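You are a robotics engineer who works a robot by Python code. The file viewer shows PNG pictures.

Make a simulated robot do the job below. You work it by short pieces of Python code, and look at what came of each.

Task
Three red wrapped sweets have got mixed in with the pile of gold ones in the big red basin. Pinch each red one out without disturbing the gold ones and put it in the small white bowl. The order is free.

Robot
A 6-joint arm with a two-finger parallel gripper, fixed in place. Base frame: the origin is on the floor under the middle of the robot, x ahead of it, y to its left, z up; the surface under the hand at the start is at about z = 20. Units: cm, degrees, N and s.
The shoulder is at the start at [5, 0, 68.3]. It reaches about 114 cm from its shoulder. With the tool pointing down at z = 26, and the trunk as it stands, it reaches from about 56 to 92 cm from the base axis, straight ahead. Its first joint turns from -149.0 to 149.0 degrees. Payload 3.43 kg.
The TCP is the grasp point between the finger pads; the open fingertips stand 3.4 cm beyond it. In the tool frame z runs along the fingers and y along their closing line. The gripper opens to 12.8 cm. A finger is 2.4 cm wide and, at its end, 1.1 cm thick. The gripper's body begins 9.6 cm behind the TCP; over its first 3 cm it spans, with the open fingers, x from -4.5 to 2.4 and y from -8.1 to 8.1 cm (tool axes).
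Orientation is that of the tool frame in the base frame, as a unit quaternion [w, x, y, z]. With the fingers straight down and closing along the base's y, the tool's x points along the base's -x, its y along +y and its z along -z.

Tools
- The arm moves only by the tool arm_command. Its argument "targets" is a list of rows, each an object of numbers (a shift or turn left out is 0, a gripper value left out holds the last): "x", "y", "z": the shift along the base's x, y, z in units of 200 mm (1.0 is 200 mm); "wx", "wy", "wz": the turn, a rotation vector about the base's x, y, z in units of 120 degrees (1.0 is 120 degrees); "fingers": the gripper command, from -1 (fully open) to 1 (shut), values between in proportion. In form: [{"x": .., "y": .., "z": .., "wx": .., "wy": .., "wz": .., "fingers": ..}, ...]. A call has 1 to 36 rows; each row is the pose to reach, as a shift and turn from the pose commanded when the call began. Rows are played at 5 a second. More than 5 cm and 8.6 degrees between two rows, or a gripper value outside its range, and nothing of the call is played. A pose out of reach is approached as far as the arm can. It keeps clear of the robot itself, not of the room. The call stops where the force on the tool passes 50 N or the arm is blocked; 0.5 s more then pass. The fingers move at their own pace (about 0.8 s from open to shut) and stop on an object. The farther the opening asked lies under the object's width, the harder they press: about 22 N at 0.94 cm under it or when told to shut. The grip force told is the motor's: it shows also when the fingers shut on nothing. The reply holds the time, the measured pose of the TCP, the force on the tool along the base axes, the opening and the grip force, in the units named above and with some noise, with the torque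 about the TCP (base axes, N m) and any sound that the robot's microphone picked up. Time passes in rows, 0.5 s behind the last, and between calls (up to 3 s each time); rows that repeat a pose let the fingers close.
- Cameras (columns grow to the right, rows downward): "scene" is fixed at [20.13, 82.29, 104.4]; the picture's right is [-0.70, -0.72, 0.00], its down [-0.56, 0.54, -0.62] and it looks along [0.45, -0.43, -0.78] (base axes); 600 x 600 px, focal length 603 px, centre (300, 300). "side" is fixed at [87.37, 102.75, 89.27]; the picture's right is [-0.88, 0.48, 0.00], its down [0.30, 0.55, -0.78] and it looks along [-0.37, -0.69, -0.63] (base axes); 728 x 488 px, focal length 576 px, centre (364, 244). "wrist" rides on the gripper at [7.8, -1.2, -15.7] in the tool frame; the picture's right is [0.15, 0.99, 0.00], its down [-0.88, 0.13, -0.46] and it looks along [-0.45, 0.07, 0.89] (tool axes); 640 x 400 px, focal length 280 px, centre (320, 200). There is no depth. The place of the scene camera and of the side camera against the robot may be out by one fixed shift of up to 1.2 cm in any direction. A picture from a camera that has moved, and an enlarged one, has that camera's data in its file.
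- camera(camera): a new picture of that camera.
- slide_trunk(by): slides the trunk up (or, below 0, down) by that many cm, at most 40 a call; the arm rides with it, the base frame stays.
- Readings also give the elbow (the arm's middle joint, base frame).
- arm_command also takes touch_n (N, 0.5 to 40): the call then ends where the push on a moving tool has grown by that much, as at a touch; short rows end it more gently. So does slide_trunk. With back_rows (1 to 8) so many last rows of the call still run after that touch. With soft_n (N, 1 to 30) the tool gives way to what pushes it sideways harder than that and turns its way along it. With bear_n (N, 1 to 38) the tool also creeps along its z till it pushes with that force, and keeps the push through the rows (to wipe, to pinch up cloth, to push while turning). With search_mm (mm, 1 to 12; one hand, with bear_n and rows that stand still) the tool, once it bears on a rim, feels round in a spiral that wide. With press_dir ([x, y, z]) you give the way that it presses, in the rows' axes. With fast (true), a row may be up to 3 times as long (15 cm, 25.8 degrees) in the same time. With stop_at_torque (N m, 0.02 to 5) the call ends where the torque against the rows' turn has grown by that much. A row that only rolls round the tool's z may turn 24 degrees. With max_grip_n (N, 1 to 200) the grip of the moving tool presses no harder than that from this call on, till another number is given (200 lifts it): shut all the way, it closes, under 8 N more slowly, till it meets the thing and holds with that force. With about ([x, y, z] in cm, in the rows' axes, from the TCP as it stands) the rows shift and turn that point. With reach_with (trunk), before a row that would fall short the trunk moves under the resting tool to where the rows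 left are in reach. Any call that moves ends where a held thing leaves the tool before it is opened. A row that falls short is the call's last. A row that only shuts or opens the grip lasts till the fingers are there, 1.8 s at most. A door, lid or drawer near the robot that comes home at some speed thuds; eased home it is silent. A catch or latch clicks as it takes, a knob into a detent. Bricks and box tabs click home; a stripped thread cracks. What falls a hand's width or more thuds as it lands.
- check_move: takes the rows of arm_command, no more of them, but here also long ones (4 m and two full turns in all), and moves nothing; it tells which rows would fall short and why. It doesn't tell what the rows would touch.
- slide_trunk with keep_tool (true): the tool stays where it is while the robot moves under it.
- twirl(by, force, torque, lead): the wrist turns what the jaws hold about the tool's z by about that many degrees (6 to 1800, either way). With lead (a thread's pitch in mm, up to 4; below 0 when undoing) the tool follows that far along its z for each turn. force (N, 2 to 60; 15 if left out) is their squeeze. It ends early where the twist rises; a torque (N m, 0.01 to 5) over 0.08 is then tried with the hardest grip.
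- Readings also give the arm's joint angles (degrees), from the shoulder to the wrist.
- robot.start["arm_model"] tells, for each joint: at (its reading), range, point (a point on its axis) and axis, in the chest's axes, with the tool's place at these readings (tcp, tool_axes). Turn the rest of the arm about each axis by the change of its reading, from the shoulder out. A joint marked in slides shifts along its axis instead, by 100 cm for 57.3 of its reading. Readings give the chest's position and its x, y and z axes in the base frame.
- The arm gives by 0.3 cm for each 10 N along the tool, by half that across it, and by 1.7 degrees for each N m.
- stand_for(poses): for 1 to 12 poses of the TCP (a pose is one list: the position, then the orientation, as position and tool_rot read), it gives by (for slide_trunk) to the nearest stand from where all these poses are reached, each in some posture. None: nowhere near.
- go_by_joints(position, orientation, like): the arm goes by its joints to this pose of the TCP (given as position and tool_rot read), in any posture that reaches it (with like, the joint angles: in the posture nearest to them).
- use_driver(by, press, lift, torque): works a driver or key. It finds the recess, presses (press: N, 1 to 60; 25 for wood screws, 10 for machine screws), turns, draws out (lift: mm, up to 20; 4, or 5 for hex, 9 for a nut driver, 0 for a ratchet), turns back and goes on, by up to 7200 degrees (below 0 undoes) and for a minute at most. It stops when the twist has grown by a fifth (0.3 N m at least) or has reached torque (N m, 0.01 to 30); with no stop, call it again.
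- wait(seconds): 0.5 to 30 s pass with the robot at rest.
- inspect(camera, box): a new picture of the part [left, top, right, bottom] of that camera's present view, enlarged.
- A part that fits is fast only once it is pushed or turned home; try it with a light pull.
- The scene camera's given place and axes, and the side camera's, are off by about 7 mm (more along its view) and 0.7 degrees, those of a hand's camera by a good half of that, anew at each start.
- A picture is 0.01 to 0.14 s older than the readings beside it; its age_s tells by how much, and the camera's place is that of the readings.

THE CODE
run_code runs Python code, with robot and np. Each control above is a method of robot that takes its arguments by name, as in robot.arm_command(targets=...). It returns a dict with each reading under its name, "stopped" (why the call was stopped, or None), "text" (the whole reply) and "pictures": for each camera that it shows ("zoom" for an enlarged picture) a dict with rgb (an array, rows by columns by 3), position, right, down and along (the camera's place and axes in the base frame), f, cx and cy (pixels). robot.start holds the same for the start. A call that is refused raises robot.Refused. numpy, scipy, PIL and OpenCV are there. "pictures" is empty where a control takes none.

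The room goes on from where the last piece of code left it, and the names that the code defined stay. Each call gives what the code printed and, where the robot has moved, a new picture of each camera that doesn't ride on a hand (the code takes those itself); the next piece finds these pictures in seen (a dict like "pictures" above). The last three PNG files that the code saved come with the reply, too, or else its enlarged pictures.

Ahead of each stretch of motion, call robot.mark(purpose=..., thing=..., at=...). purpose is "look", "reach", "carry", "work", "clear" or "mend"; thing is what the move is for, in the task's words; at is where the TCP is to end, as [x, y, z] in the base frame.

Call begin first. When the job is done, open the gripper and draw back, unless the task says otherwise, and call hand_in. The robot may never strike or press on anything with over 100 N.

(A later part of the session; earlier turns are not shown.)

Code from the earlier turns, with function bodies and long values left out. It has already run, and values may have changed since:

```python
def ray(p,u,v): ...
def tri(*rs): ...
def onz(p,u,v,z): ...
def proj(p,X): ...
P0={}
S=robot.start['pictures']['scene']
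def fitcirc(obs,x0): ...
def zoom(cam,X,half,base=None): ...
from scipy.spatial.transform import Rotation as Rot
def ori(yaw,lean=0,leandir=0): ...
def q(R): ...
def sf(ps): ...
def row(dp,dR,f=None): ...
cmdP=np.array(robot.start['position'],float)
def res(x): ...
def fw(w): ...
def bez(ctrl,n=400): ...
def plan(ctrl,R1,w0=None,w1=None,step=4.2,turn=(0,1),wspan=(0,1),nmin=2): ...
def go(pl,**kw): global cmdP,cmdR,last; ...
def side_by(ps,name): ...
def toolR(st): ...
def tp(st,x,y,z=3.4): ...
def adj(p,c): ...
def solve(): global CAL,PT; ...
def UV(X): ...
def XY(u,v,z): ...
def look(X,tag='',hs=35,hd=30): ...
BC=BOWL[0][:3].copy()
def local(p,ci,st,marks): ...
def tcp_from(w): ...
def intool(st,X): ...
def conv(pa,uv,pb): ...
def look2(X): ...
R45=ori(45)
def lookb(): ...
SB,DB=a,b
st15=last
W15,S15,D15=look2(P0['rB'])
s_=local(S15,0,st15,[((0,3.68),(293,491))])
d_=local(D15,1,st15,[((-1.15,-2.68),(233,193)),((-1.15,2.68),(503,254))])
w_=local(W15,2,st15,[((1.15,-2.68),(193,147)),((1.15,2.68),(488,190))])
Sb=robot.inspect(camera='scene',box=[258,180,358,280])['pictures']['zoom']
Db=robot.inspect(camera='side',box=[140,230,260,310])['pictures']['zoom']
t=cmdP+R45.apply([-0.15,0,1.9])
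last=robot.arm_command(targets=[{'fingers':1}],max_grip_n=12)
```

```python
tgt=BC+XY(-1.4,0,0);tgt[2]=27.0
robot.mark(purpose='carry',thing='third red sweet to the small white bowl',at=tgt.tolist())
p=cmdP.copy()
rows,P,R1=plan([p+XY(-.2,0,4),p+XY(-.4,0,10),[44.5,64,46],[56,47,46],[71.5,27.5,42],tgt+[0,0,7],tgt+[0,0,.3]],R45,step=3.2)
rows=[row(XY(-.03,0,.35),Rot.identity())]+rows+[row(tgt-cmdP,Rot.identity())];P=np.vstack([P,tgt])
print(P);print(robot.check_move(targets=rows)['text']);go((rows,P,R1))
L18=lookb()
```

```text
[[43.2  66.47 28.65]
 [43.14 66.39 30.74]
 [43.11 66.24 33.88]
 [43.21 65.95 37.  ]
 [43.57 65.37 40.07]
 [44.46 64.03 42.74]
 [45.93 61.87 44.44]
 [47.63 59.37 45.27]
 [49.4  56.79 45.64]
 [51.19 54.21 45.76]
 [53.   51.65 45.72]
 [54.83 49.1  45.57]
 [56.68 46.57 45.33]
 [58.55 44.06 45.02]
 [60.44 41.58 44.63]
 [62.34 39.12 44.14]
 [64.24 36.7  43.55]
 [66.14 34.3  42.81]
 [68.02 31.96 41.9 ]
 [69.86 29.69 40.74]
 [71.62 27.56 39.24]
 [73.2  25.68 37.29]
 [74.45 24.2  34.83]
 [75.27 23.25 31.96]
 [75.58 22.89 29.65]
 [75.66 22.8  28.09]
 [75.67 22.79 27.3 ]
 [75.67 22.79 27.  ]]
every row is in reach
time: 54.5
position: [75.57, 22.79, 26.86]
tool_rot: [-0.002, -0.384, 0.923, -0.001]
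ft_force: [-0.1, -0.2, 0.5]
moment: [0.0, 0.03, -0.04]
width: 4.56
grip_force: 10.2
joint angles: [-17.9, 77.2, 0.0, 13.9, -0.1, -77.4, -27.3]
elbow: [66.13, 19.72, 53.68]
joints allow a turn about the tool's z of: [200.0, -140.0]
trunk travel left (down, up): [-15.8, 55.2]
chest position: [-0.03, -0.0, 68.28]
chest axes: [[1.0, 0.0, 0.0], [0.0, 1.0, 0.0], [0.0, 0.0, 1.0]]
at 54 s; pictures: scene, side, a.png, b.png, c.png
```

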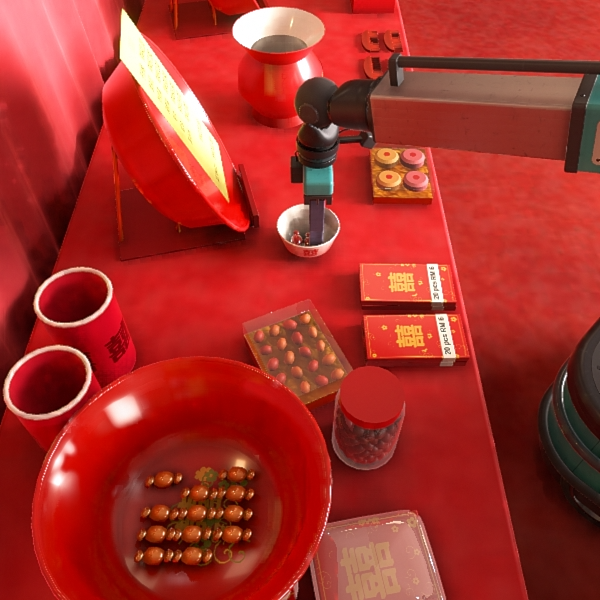

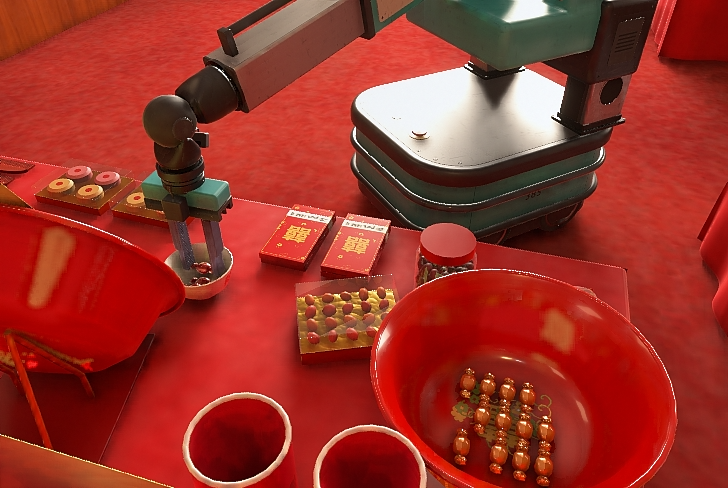

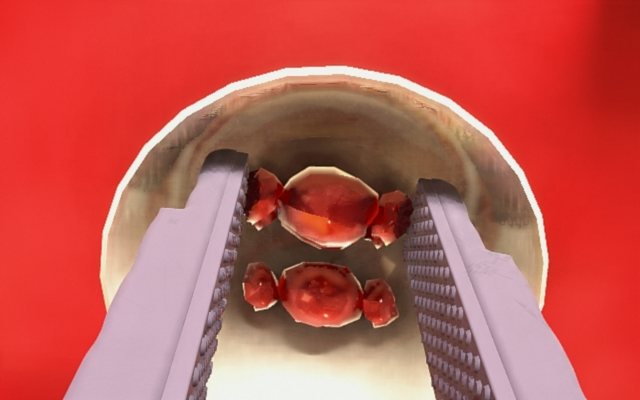

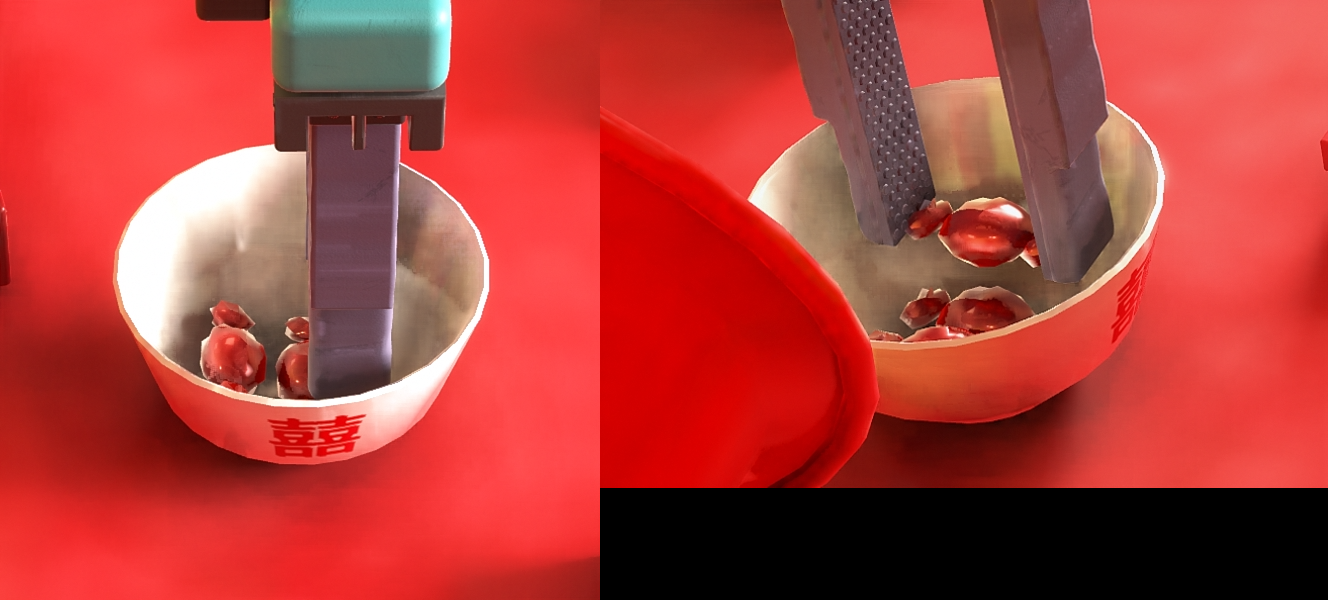

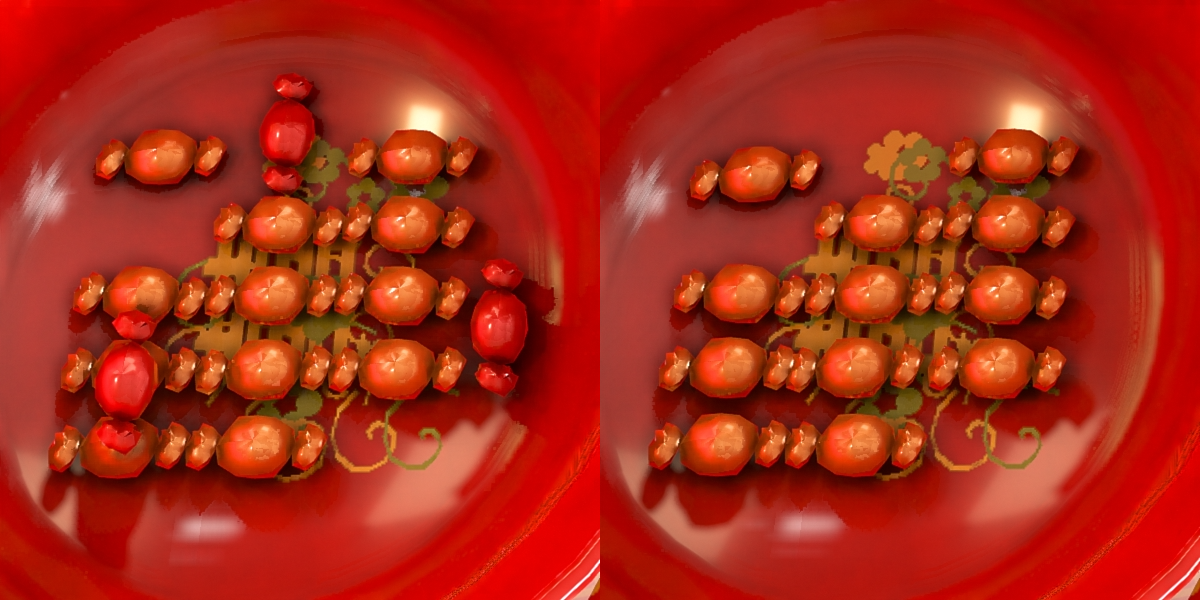

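```python
end=np.array([71.5,19.5,44.0])
robot.mark(purpose='clear',thing='third red sweet in the small white bowl',at=end.tolist())
last=robot.arm_command(targets=[{'fingers':fw(5.2)}]);print(last['width'])
assert last['width']>4.95
p=cmdP.copy()
go(plan([p+[0,0,6],p+[0,0,11],end],R45,5.2,12.8,step=3,wspan=(.55,.9)),max_grip_n=200)
L19=lookb()
f1=robot.camera(camera='scene')['pictures']['scene'];side_by([S,f1],'c.png')
```

```text
5.14
time: 57.4
position: [71.34, 19.44, 44.09]
tool_rot: [0.002, -0.384, 0.924, -0.001]
ft_force: [0.4, -0.8, -0.3]
moment: [0.01, -0.02, -0.01]
width: 12.79
grip_force: 0.1
joint angles: [-16.3, 90.3, 0.0, 9.7, -0.1, -90.1, -28.9]
elbow: [61.44, 16.59, 68.52]
joints allow a turn about the tool's z of: [200.0, -140.0]
trunk travel left (down, up): [-15.8, 55.2]
chest position: [-0.03, -0.0, 68.28]
chest axes: [[1.0, 0.0, 0.0001], [0.0, 1.0, 0.0], [-0.0001, 0.0, 1.0]]
at 57 s; pictures: scene, side, a.png, b.png, c.png
```

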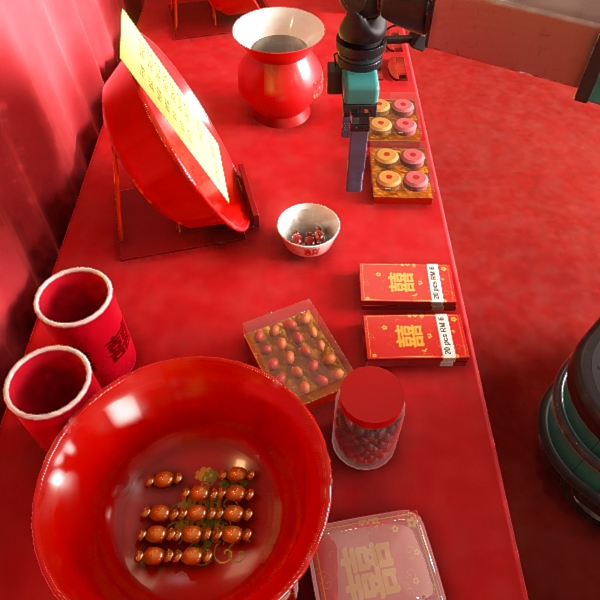

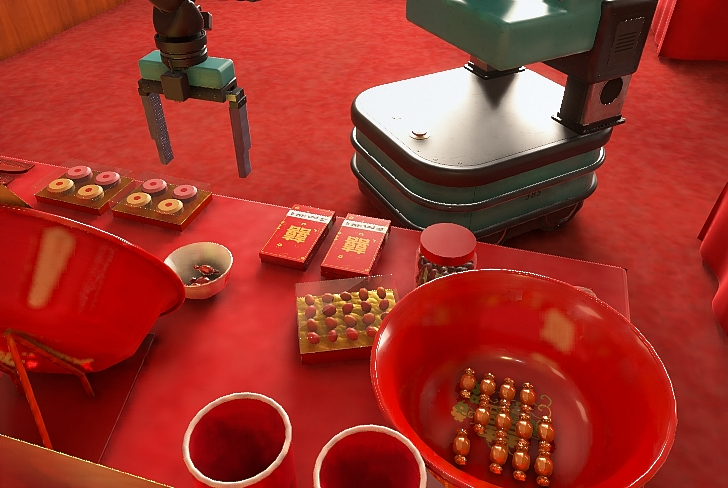

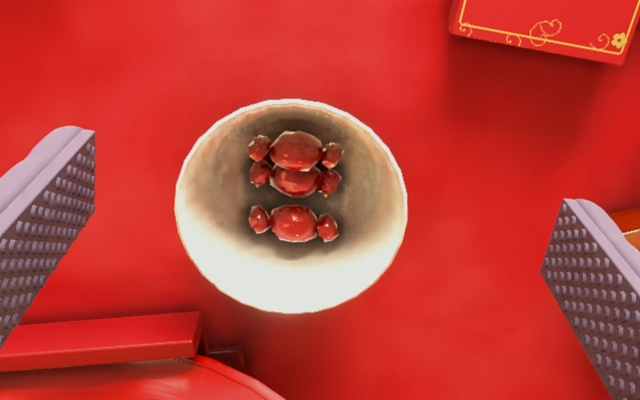

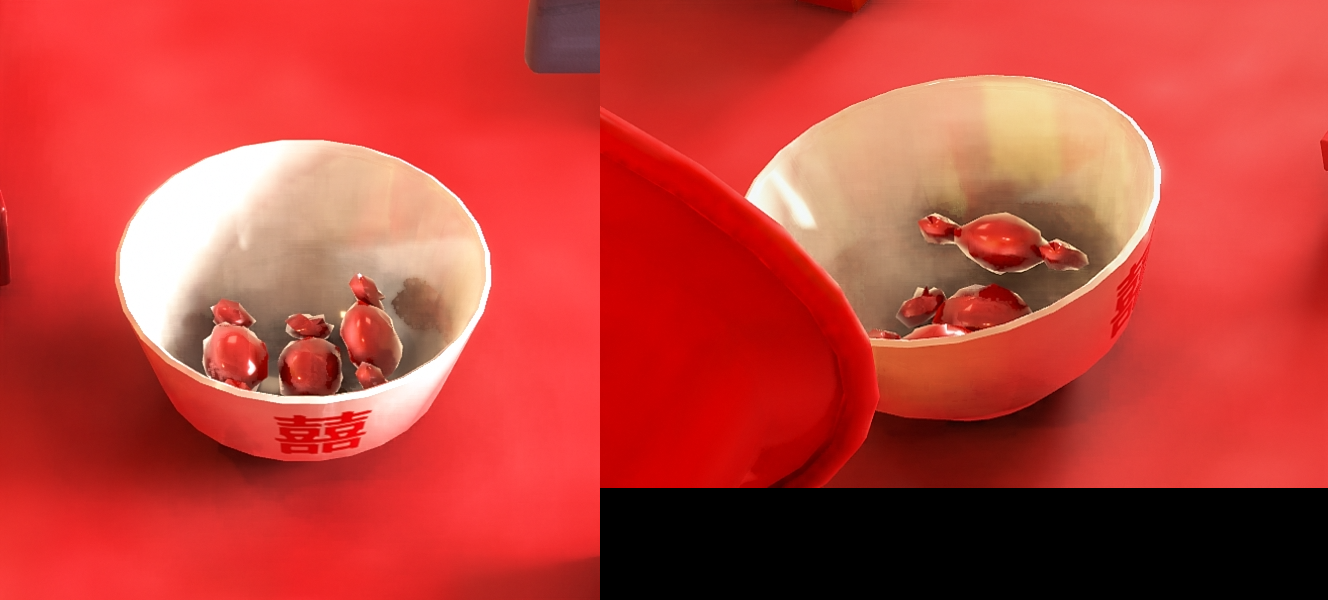

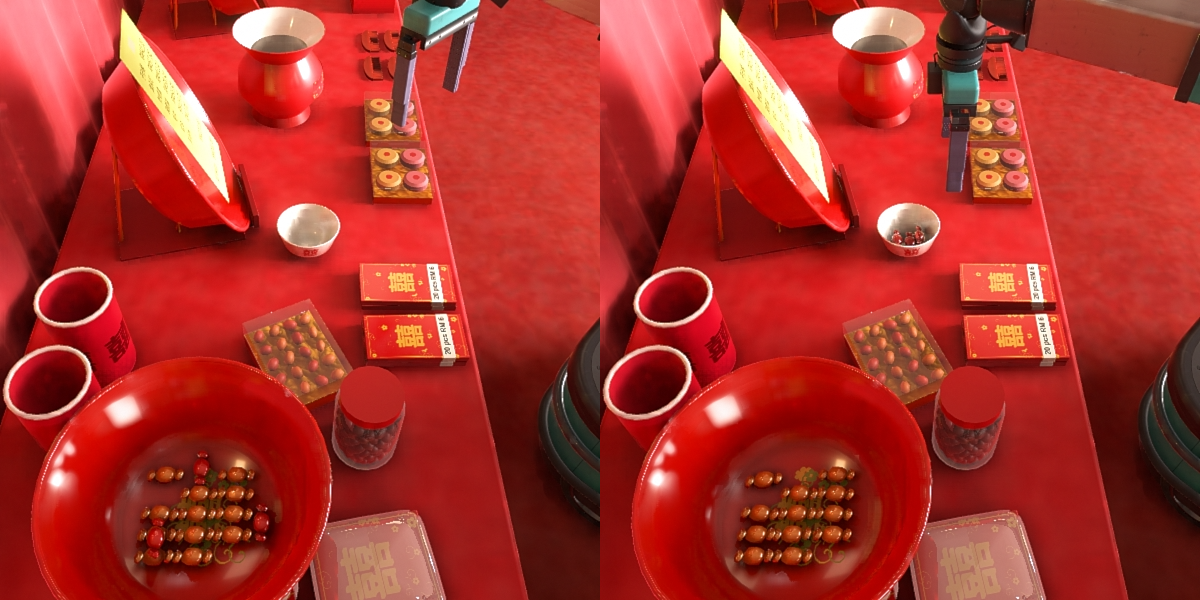

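Request:
hand_in()

```text
Handed in.
```

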